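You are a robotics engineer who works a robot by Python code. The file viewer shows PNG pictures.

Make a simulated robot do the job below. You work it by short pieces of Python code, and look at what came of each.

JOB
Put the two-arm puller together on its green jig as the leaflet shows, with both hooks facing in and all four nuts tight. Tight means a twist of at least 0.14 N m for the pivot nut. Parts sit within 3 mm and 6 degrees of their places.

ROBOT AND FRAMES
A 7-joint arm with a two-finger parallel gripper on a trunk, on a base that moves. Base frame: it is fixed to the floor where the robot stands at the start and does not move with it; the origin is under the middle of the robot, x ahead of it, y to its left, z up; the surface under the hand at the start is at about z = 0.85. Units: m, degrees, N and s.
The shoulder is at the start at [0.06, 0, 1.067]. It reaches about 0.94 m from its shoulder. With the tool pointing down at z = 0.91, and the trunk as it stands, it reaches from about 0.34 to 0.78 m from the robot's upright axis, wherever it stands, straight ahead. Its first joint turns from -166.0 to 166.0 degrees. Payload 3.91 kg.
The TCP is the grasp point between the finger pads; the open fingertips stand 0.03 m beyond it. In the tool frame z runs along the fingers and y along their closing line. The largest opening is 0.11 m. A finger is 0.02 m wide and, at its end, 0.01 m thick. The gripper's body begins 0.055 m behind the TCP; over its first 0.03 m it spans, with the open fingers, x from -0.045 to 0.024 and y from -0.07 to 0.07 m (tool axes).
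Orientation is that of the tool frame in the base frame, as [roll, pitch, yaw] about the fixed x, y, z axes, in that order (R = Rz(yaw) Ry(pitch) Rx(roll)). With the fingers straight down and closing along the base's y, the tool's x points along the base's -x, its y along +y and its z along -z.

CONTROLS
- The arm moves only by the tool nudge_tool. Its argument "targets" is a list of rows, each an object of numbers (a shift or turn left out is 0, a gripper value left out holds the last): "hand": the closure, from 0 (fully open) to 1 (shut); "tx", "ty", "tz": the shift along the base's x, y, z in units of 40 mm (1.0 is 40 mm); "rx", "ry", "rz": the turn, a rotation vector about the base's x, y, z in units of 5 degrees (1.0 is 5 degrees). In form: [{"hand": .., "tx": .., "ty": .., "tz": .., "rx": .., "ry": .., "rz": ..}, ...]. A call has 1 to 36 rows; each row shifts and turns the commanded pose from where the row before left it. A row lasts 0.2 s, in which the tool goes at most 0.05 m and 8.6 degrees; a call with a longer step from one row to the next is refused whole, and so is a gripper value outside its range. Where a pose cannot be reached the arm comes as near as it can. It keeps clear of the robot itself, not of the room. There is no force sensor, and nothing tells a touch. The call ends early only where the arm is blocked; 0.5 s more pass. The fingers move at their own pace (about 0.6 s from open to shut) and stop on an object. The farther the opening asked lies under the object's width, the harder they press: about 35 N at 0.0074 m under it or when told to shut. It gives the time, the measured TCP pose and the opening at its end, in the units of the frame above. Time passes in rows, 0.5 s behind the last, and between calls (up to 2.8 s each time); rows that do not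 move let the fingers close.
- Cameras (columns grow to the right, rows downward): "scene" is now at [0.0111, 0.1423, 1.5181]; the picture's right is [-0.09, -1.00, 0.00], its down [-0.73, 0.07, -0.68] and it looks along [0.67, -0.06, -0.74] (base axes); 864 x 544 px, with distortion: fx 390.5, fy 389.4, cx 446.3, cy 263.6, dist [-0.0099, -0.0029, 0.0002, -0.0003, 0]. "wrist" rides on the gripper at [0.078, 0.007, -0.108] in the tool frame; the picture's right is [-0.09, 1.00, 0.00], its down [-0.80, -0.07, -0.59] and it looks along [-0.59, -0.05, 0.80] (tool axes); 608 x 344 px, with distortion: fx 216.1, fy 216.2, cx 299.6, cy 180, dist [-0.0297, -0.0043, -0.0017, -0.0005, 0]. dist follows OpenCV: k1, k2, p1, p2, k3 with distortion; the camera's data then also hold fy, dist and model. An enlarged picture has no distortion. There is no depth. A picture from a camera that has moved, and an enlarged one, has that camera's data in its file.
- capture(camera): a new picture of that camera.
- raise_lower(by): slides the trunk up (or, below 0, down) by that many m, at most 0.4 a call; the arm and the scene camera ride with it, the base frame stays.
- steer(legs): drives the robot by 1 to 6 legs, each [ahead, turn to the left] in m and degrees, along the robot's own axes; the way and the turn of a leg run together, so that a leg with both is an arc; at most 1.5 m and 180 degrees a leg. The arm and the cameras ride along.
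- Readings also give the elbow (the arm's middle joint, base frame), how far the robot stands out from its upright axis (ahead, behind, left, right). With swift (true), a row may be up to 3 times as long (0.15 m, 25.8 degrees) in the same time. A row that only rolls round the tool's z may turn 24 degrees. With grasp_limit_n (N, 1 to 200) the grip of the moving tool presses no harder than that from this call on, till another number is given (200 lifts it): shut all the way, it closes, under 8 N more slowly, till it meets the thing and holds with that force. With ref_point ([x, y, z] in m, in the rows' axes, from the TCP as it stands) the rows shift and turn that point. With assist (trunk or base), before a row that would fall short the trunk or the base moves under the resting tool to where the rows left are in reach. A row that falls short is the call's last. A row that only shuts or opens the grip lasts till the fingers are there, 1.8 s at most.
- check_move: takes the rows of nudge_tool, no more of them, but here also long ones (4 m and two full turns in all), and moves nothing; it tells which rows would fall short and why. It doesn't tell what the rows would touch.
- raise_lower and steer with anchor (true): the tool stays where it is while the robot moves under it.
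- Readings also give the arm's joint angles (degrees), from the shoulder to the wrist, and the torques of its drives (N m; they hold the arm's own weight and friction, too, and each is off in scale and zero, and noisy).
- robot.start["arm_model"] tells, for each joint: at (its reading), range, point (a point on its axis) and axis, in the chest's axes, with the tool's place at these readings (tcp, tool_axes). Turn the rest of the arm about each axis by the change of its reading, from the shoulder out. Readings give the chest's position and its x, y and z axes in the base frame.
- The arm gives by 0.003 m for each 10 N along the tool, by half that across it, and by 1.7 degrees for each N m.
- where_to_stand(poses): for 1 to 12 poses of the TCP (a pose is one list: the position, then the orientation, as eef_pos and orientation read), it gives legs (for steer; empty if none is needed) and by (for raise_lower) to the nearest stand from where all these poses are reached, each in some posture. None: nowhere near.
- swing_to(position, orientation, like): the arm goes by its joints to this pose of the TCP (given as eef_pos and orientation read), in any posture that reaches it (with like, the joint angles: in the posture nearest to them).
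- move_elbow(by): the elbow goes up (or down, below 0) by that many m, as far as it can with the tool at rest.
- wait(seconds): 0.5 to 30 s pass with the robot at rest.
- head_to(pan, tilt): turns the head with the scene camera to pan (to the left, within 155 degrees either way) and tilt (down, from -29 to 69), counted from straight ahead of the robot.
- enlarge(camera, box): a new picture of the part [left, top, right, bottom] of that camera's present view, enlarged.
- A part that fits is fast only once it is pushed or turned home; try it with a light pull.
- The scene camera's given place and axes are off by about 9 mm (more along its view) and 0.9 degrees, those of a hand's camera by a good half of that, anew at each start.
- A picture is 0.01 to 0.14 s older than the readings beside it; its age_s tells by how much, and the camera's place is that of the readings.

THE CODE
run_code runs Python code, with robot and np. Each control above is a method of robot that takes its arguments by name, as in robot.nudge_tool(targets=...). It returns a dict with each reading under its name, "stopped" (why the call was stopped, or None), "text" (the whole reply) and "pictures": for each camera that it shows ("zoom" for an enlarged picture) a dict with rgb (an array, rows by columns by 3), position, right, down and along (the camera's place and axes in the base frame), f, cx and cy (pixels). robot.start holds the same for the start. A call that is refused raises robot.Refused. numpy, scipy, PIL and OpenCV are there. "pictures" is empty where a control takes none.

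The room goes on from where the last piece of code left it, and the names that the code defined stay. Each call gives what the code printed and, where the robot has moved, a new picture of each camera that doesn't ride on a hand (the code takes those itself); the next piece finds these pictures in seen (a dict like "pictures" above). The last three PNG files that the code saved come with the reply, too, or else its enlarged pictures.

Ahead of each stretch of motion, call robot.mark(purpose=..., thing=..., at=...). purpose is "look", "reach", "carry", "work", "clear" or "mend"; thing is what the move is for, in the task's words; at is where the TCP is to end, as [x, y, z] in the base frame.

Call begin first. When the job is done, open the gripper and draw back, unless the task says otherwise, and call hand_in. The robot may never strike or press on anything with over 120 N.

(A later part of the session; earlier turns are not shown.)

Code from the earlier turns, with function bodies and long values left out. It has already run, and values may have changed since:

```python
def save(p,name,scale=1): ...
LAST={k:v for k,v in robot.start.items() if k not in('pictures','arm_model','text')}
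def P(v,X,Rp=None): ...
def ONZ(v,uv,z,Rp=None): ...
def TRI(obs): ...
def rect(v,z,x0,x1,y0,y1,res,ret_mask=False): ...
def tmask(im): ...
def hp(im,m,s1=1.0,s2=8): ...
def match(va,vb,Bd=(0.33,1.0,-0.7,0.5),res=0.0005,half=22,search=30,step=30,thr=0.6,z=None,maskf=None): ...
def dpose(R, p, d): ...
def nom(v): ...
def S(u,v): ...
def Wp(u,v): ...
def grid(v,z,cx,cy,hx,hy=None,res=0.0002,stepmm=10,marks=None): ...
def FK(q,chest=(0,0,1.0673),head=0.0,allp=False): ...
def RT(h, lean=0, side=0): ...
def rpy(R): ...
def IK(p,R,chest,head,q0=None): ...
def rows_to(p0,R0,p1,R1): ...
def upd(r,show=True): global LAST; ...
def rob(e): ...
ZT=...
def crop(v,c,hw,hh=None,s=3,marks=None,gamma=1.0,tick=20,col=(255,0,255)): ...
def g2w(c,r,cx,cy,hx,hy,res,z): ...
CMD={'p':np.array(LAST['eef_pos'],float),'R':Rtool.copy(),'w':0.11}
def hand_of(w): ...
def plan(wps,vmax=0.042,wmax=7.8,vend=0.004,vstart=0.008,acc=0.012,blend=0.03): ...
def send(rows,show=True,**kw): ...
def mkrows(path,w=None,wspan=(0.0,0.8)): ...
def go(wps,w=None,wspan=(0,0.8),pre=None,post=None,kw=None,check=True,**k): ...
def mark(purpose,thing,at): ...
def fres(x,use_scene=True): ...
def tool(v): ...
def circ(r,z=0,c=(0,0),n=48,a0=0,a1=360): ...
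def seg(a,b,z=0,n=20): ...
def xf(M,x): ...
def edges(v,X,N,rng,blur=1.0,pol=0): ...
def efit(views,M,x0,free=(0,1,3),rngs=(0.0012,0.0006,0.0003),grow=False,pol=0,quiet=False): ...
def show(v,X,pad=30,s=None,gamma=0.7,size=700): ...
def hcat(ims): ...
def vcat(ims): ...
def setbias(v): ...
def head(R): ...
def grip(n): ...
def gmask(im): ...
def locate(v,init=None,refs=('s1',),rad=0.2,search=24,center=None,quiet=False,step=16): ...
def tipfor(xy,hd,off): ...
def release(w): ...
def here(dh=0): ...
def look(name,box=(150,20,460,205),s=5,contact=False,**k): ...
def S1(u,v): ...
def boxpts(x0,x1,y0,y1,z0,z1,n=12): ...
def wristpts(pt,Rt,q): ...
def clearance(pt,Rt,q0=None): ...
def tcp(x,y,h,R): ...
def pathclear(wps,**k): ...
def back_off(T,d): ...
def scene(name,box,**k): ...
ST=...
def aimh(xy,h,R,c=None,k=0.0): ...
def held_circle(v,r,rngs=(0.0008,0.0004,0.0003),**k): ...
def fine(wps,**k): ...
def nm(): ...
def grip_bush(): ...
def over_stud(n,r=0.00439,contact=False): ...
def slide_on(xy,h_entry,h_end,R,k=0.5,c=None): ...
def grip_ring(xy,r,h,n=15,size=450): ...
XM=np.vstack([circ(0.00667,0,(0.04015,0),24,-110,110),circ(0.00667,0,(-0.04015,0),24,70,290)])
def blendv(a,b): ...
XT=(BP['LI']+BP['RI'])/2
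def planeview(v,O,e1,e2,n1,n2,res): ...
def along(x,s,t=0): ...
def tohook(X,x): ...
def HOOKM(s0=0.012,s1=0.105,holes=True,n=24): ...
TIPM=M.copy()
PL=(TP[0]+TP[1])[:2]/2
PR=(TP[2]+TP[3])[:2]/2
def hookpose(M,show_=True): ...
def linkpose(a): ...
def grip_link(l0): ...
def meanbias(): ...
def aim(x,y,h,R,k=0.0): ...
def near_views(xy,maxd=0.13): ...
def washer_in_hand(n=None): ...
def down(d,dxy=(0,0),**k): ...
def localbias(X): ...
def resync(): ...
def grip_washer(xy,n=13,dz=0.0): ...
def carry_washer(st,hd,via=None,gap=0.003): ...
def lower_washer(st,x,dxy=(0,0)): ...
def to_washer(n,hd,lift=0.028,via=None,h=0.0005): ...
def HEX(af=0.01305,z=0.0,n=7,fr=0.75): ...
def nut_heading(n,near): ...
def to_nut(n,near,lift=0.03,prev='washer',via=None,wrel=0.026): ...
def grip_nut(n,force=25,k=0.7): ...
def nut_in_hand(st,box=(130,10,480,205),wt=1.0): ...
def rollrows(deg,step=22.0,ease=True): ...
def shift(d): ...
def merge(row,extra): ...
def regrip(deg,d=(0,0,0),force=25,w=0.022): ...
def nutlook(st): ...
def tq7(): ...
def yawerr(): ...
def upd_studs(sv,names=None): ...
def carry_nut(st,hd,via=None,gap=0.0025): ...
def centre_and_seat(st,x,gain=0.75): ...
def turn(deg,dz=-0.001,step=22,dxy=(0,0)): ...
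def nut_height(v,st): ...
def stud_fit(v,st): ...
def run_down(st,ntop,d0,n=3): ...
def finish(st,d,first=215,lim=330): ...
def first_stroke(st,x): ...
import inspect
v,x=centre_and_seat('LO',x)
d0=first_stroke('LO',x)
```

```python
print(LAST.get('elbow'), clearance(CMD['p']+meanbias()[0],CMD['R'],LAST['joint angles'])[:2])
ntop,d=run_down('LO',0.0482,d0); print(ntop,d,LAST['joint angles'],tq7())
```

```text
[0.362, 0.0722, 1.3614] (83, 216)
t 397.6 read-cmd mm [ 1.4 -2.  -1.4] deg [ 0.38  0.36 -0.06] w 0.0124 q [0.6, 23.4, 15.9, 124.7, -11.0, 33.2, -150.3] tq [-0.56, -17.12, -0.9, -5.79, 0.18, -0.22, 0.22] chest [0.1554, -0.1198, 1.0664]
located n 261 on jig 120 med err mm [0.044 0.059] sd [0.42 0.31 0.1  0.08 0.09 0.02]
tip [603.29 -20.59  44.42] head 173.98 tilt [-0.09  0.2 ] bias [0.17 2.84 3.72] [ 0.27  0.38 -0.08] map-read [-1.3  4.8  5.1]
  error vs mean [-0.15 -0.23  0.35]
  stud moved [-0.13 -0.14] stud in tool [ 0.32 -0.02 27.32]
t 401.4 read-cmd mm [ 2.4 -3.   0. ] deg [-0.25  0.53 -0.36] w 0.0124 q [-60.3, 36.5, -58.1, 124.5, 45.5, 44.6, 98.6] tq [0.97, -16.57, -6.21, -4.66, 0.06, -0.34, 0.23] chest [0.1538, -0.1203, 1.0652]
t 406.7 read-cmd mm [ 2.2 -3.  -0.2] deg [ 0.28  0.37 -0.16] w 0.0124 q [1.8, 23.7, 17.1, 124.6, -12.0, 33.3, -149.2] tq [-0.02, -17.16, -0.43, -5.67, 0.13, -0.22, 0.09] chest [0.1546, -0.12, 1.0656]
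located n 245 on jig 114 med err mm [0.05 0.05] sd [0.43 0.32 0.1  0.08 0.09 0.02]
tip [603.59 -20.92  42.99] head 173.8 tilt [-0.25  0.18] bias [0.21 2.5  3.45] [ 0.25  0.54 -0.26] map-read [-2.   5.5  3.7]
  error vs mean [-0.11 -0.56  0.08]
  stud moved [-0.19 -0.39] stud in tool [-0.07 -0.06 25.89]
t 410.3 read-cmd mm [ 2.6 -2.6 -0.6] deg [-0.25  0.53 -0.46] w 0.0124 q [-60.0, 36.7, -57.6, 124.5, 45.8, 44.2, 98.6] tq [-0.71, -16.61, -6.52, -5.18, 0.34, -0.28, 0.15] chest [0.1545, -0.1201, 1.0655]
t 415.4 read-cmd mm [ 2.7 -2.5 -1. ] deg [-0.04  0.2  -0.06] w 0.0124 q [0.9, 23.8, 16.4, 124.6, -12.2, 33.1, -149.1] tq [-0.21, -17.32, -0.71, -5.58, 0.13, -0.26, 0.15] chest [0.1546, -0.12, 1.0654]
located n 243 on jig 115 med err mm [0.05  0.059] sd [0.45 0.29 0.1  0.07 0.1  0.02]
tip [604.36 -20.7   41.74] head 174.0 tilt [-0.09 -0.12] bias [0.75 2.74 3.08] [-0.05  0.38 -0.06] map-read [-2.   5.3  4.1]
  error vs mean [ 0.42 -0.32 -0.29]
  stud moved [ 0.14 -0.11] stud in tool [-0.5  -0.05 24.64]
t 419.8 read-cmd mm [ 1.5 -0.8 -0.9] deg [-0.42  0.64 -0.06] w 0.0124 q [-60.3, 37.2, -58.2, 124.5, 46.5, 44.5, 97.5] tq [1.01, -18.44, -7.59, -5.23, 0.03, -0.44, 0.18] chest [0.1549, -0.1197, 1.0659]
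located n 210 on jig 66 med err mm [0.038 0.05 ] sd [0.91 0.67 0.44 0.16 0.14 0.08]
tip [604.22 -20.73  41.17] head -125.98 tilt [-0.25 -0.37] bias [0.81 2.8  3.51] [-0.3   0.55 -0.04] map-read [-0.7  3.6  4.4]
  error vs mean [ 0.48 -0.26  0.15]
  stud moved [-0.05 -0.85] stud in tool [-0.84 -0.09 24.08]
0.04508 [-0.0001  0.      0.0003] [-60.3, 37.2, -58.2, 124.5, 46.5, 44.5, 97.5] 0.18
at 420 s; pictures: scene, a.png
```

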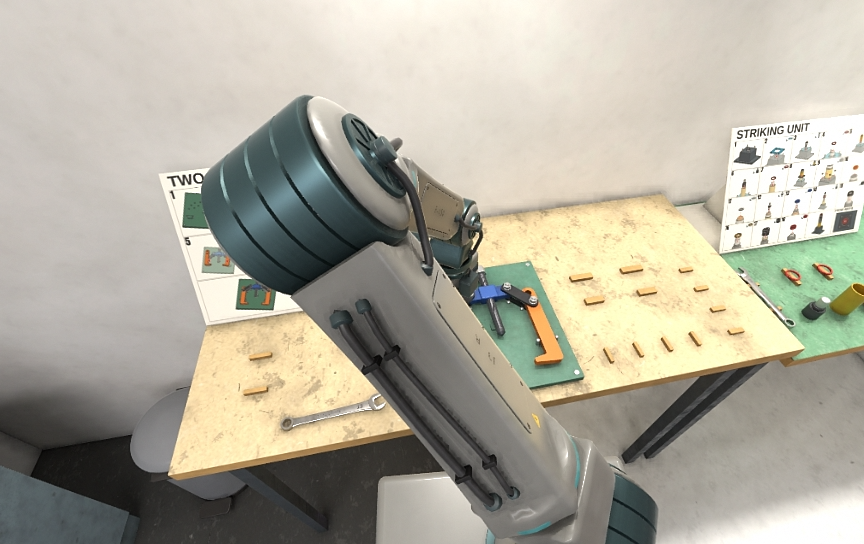

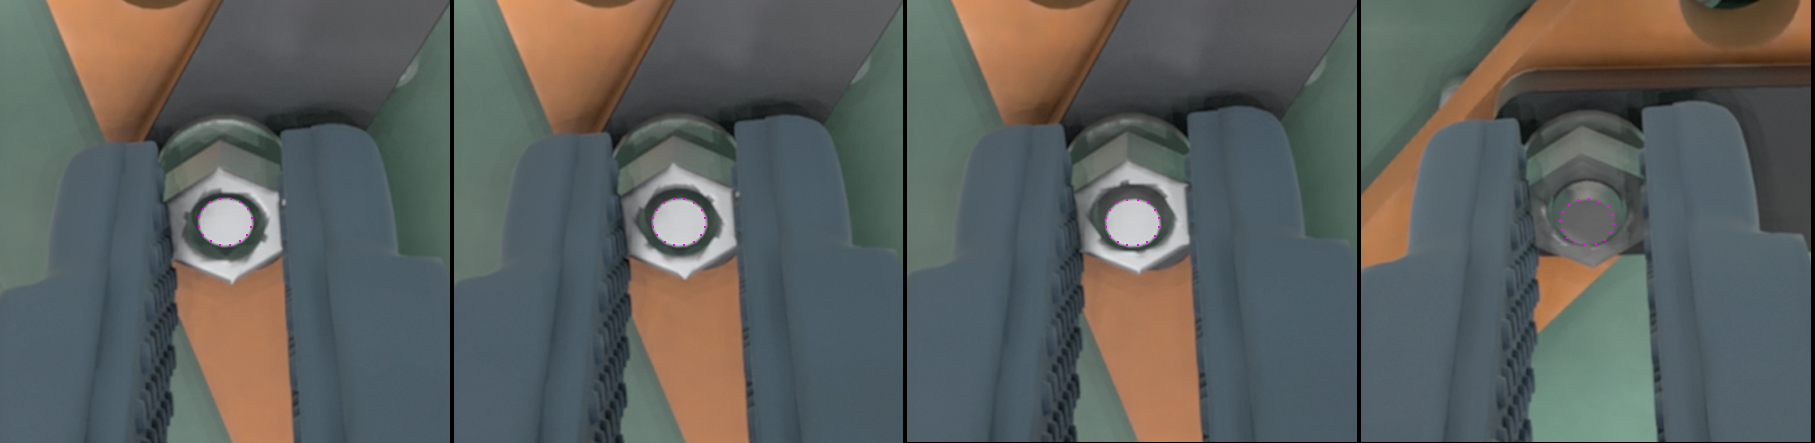

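```python
finish('LO',d+[0,0,0.0001],first=230)
```

```text
t 424.8 read-cmd mm [ 2.5 -2.3 -0. ] deg [ 0.28  0.37 -0.26] w 0.0123 q [0.5, 23.7, 15.7, 124.7, -11.2, 33.1, -150.0] tq [-0.4, -15.94, -1.01, -4.83, 0.05, -0.39, 0.17] chest [0.1545, -0.12, 1.0654]
located n 246 on jig 115 med err mm [0.051 0.058] sd [0.43 0.28 0.1  0.07 0.09 0.02]
tip [603.72 -21.15  42.16] head 173.78 tilt [-0.15  0.11] bias [0.35 2.09 4.13] [ 0.18  0.44 -0.28] map-read [-2.1  4.4  4.1]
  error vs mean [ 0.03 -0.97  0.77]
  stud moved [ 0.13 -0.65] stud in tool [ 0.13 -0.05 25.06]
t 427.8 read-cmd mm [ 2.3 -3.   0.2] deg [-0.62  0.07 -0.56] w 0.0123 q [-48.8, 29.2, -42.1, 124.7, 31.5, 36.9, 41.4] tq [-0.15, -16.32, -4.11, -5.1, 0.34, -0.07, 0.22] chest [0.1546, -0.1199, 1.0653]
230 0.22 -0.56 0.0123
246 0.29 -0.26 0.0122 53.7
256 0.35 -0.16 0.0123 61.8
266 0.43 0.04 0.0123 70.0
located n 198 on jig 135 med err mm [0.052 0.059] sd [0.7  0.45 0.24 0.1  0.12 0.05]
tip [604.26 -20.9   41.39] head -91.83 tilt [ 0.15 -0.67] bias [0.59 2.74 4.06] [-0.6   0.14  0.11] map-read [-1.7  5.6  3.9]
  error vs mean [ 0.26 -0.32  0.69]
  stud moved [ 0.4  -0.33] stud in tool [ 0.03 -0.11 24.29]
at 430 s; pictures: scene, a.png
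```

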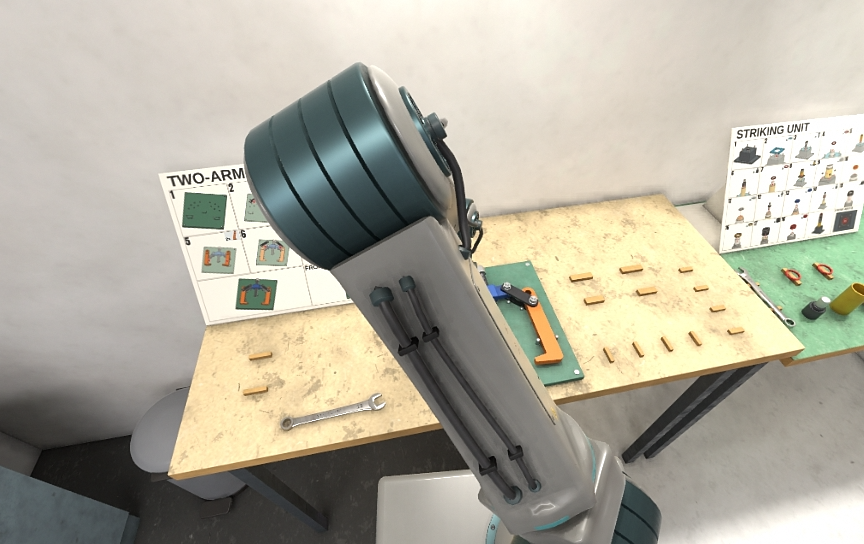

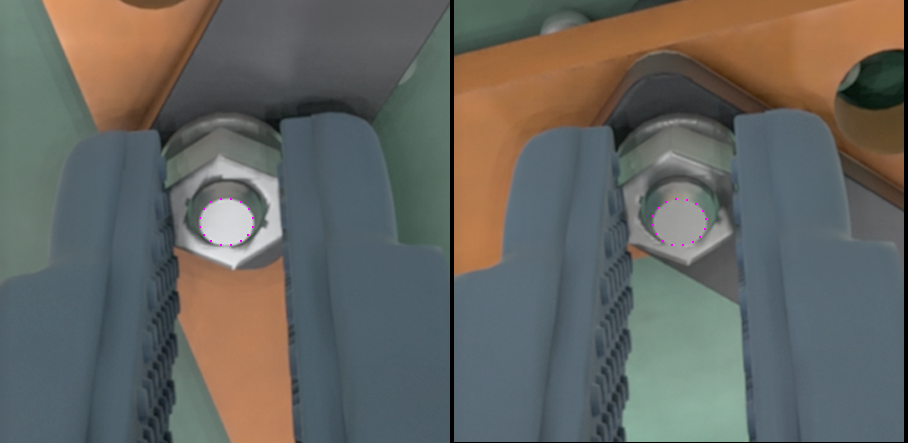

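```python
send(rollrows(-8,step=8,ease=False),show=False)
print(tq7(),yawerr(),LAST['width'],LAST['joint angles'],LAST['stopped'])
v,s,im=nutlook('LO'); save(im,'a.png')
```

```text
0.43 0.14 0.0124 [-56.6, 33.6, -52.4, 124.7, 41.0, 40.9, 76.3] None
located n 201 on jig 123 med err mm [0.057 0.095] sd [1.33 0.5  0.28 0.11 0.22 0.09]
tip [604.12 -20.85  41.32] head -99.73 tilt [ 0.34 -0.35] bias [0.35 2.62 3.99] [-0.28 -0.05  0.21] map-read [-1.9  5.5  3.8]
  error vs mean [ 0.02 -0.42  0.61]
  stud moved [ 0.26 -0.31] stud in tool [ 0.02 -0.09 24.22]
at 431 s; pictures: scene, a.png
```

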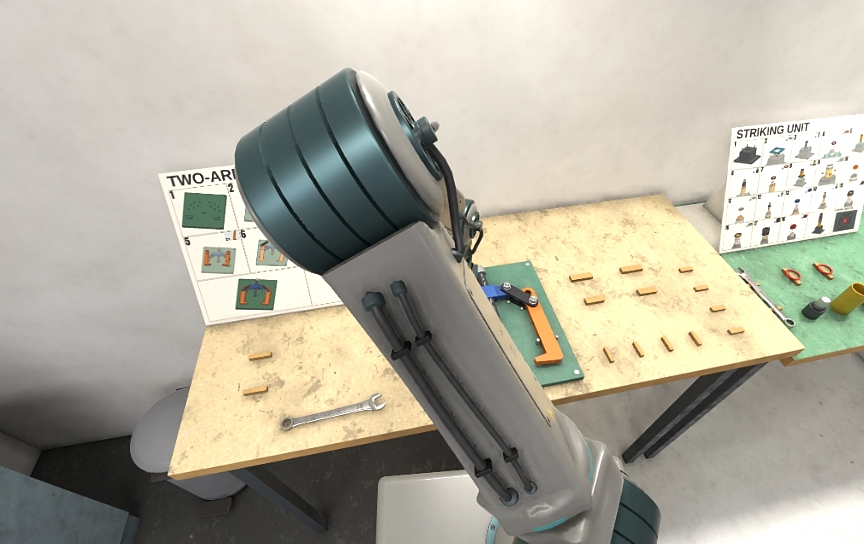

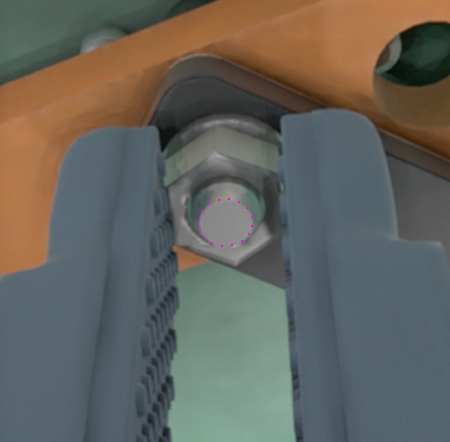

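```python
send(rollrows(-6,step=8,ease=False),show=False)
print(tq7(),yawerr(),LAST['width'],LAST['joint angles'],LAST['stopped'])
v,s,im=nutlook('LO'); save(im,'a.png')
```

```text
0.46 0.34 0.0126 [-58.0, 34.8, -54.5, 124.7, 43.0, 41.9, 80.2] None
located n 214 on jig 127 med err mm [0.043 0.067] sd [0.83 0.43 0.24 0.1  0.14 0.06]
tip [604.17 -20.82  41.37] head -105.49 tilt [ 0.2  -0.41] bias [0.49 2.68 4.05] [-0.34  0.1   0.45] map-read [-1.7  5.6  3.8]
  error vs mean [ 0.15 -0.36  0.66]
  stud moved [ 0.29 -0.29] stud in tool [-0.02 -0.13 24.27]
at 431 s; pictures: scene, a.png
```

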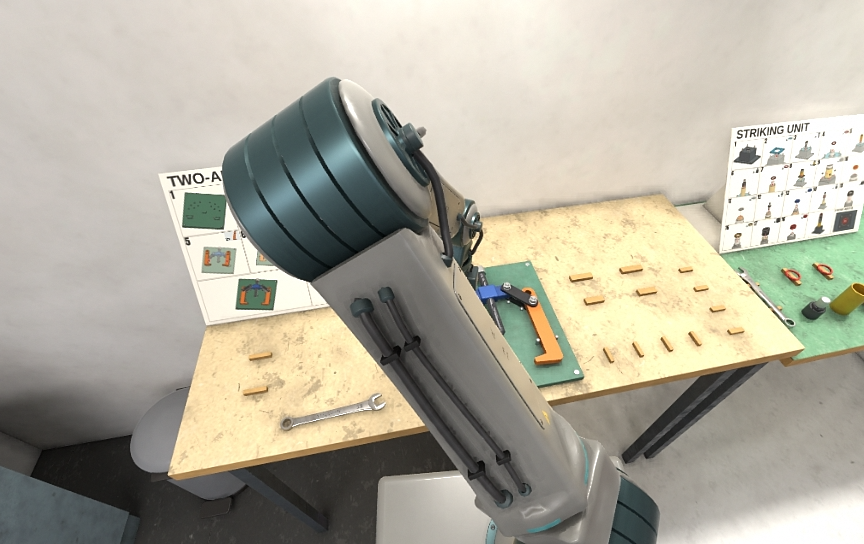

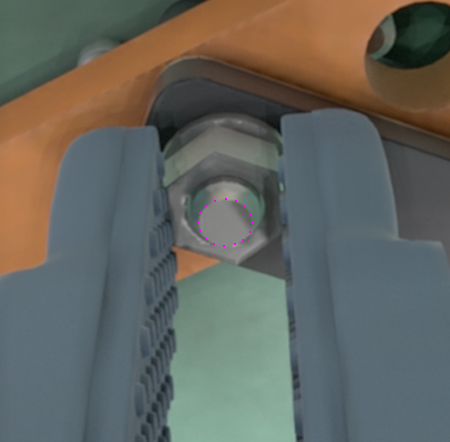

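```python
T=aim(0.56,-0.27,0.18,-10)
wps=[here(0.06),T]
pathclear(wps)
mark('clear','two-arm puller',T[0])
send(release(0.026))
assert LAST['width']>0.022
r=go(wps,w=0.11,wspan=(0.3,0.9),vstart=0.004,acc=0.008,blend=0.025,wmax=8.3)
print(LAST['width'],LAST['stopped'],LAST['joint angles'])
```

```text
clearance leaflet/wall mm [101 242] rows 18
t 431.7 read-cmd mm [ 2.1 -2.8  0.1] deg [-0.49  0.14 -0.06] w 0.0266 q [-58.0, 34.8, -54.6, 124.7, 43.2, 42.0, 80.7] tq [-1.11, -16.23, -6.07, -4.98, 0.21, -0.12, 0.22] chest [0.1546, -0.1199, 1.0656]
t 435.8 read-cmd mm [ 1.7 -2.2 -2.1] deg [-0.32 -0.33 -0.02] w 0.1098 q [-26.0, 9.0, -54.7, 121.1, 9.2, 53.4, -23.3] tq [0.0, -11.0, -2.91, -6.87, 0.08, -0.22, 0.17] chest [0.1548, -0.1199, 1.0656]
0.1098 None [-26.0, 9.0, -54.7, 121.1, 9.2, 53.4, -23.3]
at 436 s; pictures: scene
```

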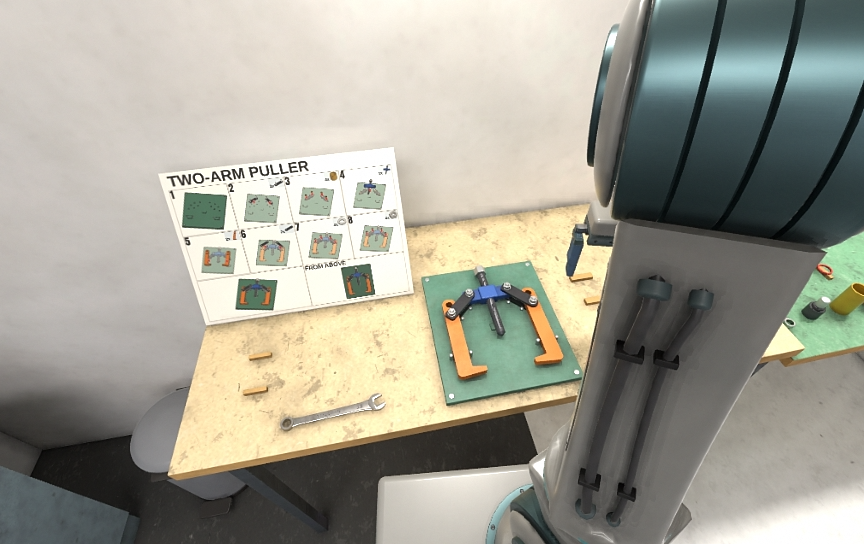

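```python
sv=scene('s31',(410,255,590,400))
upd_studs(sv)
nom=dict(RI=(660.0,-138.2),RO=(622.85,-185.6),LI=(650.2,-58.5),LO=(602.8,-21.4))
for n in ST: print(n,(ST[n]*1000-nom[n]).round(2),round(float(np.linalg.norm(ST[n]*1000-nom[n])),2))
from PIL import Image
a=robot.enlarge(camera='scene',box=[420,255,590,395])['pictures']['zoom']['rgb']; Image.fromarray(np.asarray(a,np.uint8)).save('a.png')
b=robot.enlarge(camera='scene',box=[280,215,420,310])['pictures']['zoom']['rgb']; Image.fromarray(np.asarray(b,np.uint8)).save('b.png')
c=robot.capture(camera='wrist')['pictures']['wrist']['rgb']; Image.fromarray(np.asarray(c,np.uint8)).resize((1216,688),Image.LANCZOS).save('c.png')
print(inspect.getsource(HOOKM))
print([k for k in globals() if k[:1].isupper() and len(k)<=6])
```

```text
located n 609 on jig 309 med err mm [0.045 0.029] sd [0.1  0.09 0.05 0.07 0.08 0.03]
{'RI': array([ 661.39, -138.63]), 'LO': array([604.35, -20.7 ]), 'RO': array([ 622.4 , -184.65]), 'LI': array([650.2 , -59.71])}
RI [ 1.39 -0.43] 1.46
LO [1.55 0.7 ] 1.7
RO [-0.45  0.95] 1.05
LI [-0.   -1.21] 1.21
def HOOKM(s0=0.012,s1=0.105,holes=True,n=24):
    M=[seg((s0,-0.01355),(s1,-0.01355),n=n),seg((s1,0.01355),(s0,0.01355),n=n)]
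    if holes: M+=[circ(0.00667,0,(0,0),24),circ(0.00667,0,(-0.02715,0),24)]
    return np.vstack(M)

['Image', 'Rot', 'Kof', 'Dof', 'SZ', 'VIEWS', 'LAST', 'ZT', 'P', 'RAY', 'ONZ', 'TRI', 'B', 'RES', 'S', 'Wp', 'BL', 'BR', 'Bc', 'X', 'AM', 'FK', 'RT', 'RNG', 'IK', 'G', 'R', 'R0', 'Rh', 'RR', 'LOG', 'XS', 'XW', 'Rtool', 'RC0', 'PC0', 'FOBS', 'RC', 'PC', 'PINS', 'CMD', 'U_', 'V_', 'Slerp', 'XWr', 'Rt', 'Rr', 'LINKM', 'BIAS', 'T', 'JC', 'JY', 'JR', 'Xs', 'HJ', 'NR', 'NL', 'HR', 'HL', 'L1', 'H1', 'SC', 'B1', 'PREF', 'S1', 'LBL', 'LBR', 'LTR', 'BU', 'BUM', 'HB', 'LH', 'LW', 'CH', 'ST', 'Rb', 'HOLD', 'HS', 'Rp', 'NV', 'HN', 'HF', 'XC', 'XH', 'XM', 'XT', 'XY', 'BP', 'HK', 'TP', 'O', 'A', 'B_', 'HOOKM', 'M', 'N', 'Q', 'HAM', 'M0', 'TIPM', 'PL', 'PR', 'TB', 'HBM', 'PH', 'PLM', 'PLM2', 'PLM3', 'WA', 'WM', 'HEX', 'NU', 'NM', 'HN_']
at 436 s; pictures: a.png, b.png, c.png
```

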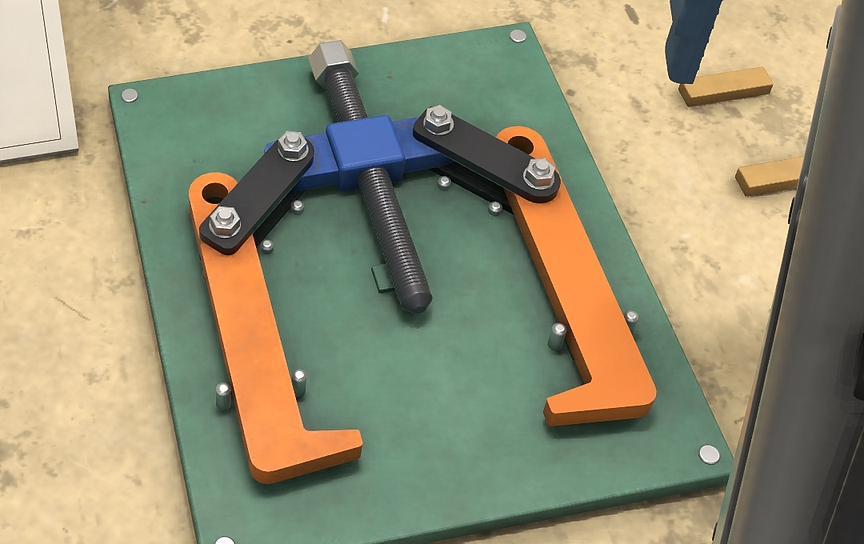

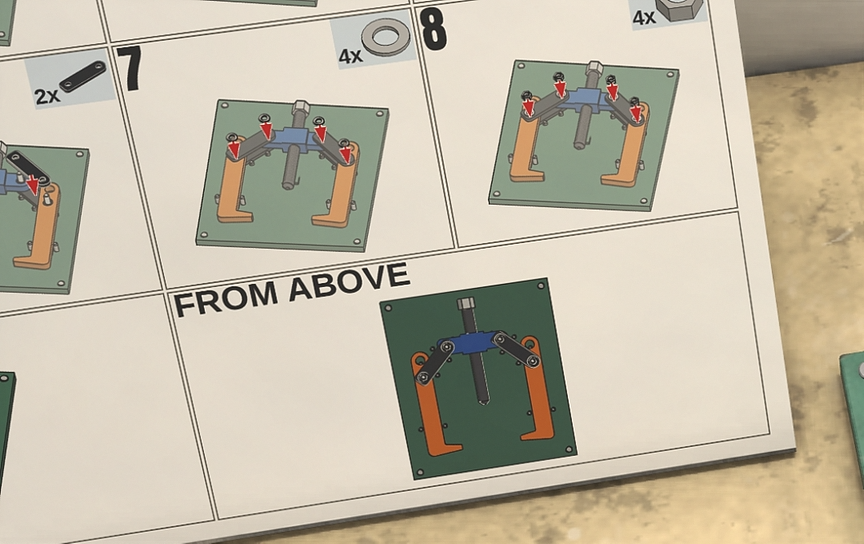

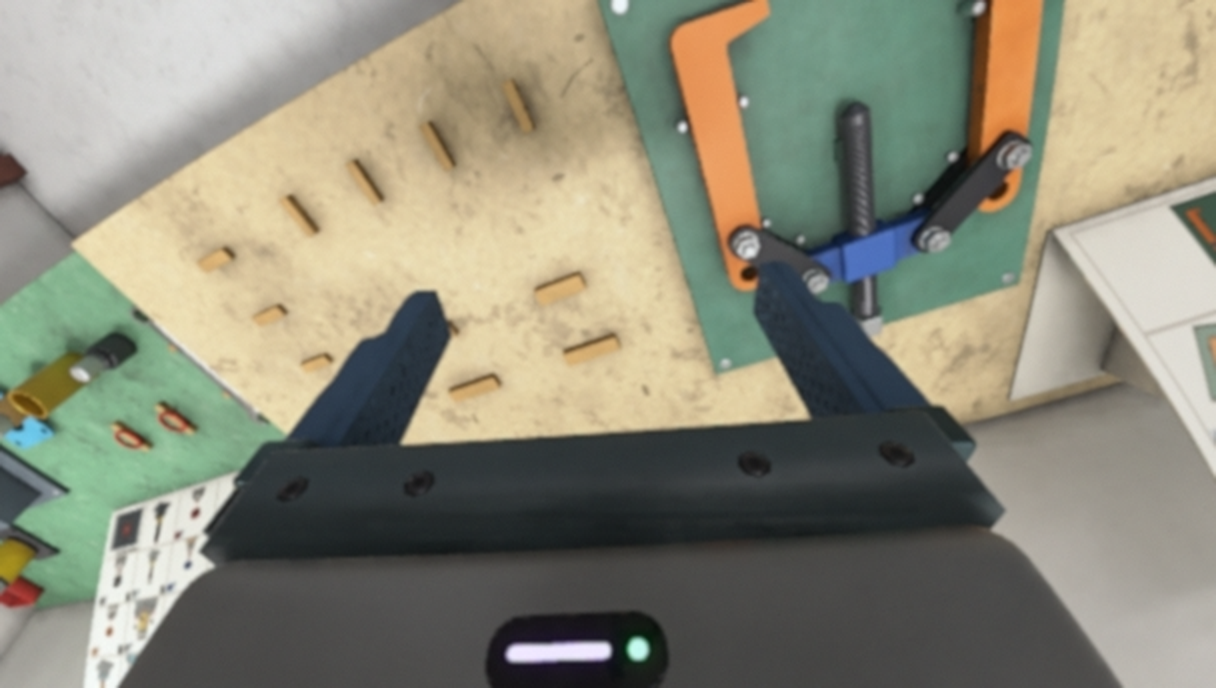

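```python
for k in ['HK','XC','XH','XT','XY','JC','JY','HJ','PL','PR','TP','PH','HF','HN','HS']:
    print(k, np.round(globals()[k],4) if not isinstance(globals()[k],dict) else globals()[k])
print(XM.shape, XM[:,2].min(), XM[:,2].max(), np.round(XM.min(0),4), np.round(XM.max(0),4))
print(np.round(TIPM.min(0),4),np.round(TIPM.max(0),4))
```

```text
HK {'A2': array([ 0.8725, -0.2621,  0.8656,  0.    , -0.    ]), 'A1': array([ 0.876 , -0.289 ,  0.8654,  0.    , -0.    ]), 'B2': array([ 0.8013, -0.3862,  0.8657,  0.    , -0.    ]), 'B1': array([ 0.7743, -0.3894,  0.8659,  0.    ,  0.    ])}
XC [0.5731 0.1588]
XH -83.085
XT [ 0.6545 -0.0986]
XY 96.6334
JC [ 0.595  -0.1085]
JY 6.9
HJ 0.012
PL [ 0.5202 -0.0314]
PR [ 0.5405 -0.1956]
TP [[ 0.518  -0.0133  0.8805]
 [ 0.5225 -0.0495  0.8808]
 [ 0.5383 -0.1775  0.8812]
 [ 0.5427 -0.2137  0.8812]]
PH {'1r': array([ 0.4493,  0.4007,  0.8593,  0.    , -0.0001]), '1s': array([ 0.3895,  0.3925,  0.8596,  0.    , -0.0001]), '2s': array([ 0.4634,  0.3287,  0.8592,  0.    , -0.0001]), '2r': array([ 0.4044,  0.341 ,  0.8593,  0.    , -0.0001])}
HF [0.613  0.1637 0.8708 0.     0.0003]
HN [0.5333 0.154  0.8708 0.     0.0003]
HS 0.0472
(48, 6) 0.0 0.0 [-0.0468 -0.0067  0.     -0.9965 -0.9999  0.    ] [0.0468 0.0067 0.     0.9965 0.9999 0.    ]
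[ 0.1138 -0.0012  0.     -0.9852  0.0956  0.    ] [0.1292 0.035  0.     0.9954 0.1716 0.    ]
at 436 s; pictures: none, as the robot has not moved
```

```python
ims=[]
for st,Pg in (('LO',PL),('RO',PR)):
    best=None
    for h in (0.0300,0.0310,0.0320):
        x=efit([sv],HOOKM(0.02,0.10,holes=False),[*ST[st],ZT+h,186.9],free=(1,3),rngs=(0.003,0.0015,0.0006,0.0003),grow=True)
    x=efit([sv],HOOKM(0.02,0.10,holes=False),[*ST[st],ZT+0.031,186.9],free=(1,3),rngs=(0.003,0.0015,0.0006,0.0003))
    u=np.array([np.cos(np.radians(x[3])),np.sin(np.radians(x[3]))]); n=np.array([-u[1],u[0]])
    print(st,'hook yaw off',round(x[3]-186.9,2),'axis off the guide pins centre mm',round(float((x[:2]-Pg[:2])@n*1000),2))
    ims.append(show(sv,xf(HOOKM(0.02,0.10,holes=False),x)[0],pad=60,size=600))
    # angle from the stud and the guide pins
    dv=Pg[:2]-ST[st]; print('  stud->guide yaw',np.degrees(np.arctan2(dv[1],dv[0]))%360-186.9)
mid=(ST['LI']+ST['RI'])/2; dv=ST['LI']-ST['RI']
print('crosshead off mm',((mid-XT)*1000).round(2),'yaw off',round(np.degrees(np.arctan2(dv[1],dv[0]))-96.9,2))
for a,b in (('LI','LO'),('RI','RO')):
    dv=ST[b]-ST[a]; dn=np.array(nom[b])-nom[a]
    print(a,b,'link yaw off',round((np.degrees(np.arctan2(dv[1],dv[0])-np.arctan2(dn[1],dn[0]))+180)%360-180,2))
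save(hcat(ims),'a.png')
a=robot.enlarge(camera='scene',box=[438,275,548,330])['pictures']['zoom']['rgb']; Image.fromarray(np.asarray(a,np.uint8)).resize((1500,int(1500*a.shape[0]/a.shape[1])),Image.LANCZOS).save('b.png')
```

```text
fit [604.35 -20.72] h 30.0 yaw 187.03 grow 0.05 med 0.031
fit [604.35 -20.6 ] h 31.0 yaw 187.01 grow 0.03 med 0.033
fit [604.35 -20.45] h 32.0 yaw 187.02 grow 0.01 med 0.032
fit [604.35 -20.6 ] h 31.0 yaw 187.01 grow 0.0 med 0.003
LO hook yaw off 0.11 axis off the guide pins centre mm -0.43
  stud->guide yaw 0.3316418141757822
fit [ 622.4  -184.91] h 30.0 yaw 187.17 grow 0.04 med 0.002
fit [ 622.4  -184.48] h 31.0 yaw 187.19 grow 0.01 med 0.005
fit [ 622.4  -184.05] h 32.0 yaw 187.23 grow -0.02 med 0.003
fit [ 622.4  -184.47] h 31.0 yaw 187.19 grow 0.0 med 0.003
RO hook yaw off 0.29 axis off the guide pins centre mm -0.76
  stud->guide yaw 0.6933034857897837
crosshead off mm [ 1.34 -0.54] yaw off 1.17
LI LO link yaw off -2.35
RI RO link yaw off -2.19
at 436 s; pictures: a.png, b.png
```

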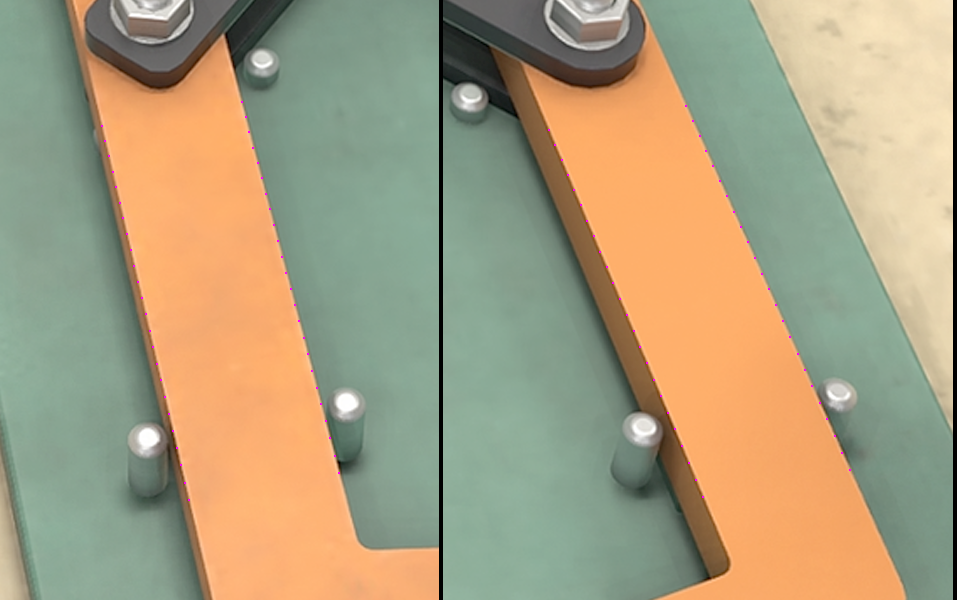

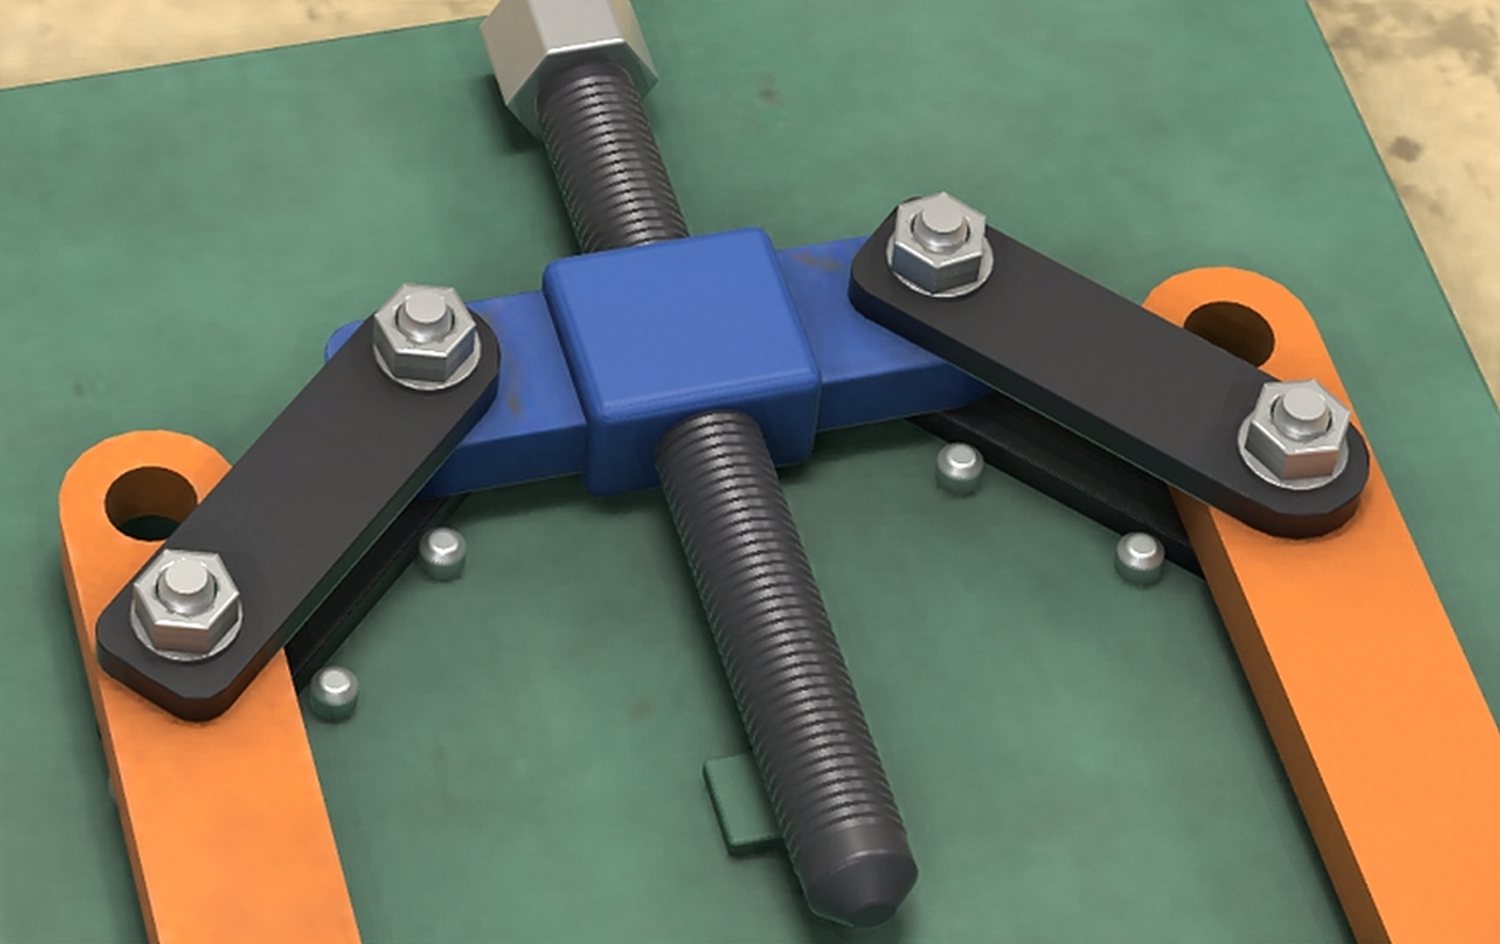

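Request:
hand_in()

```text
Handed in.
```

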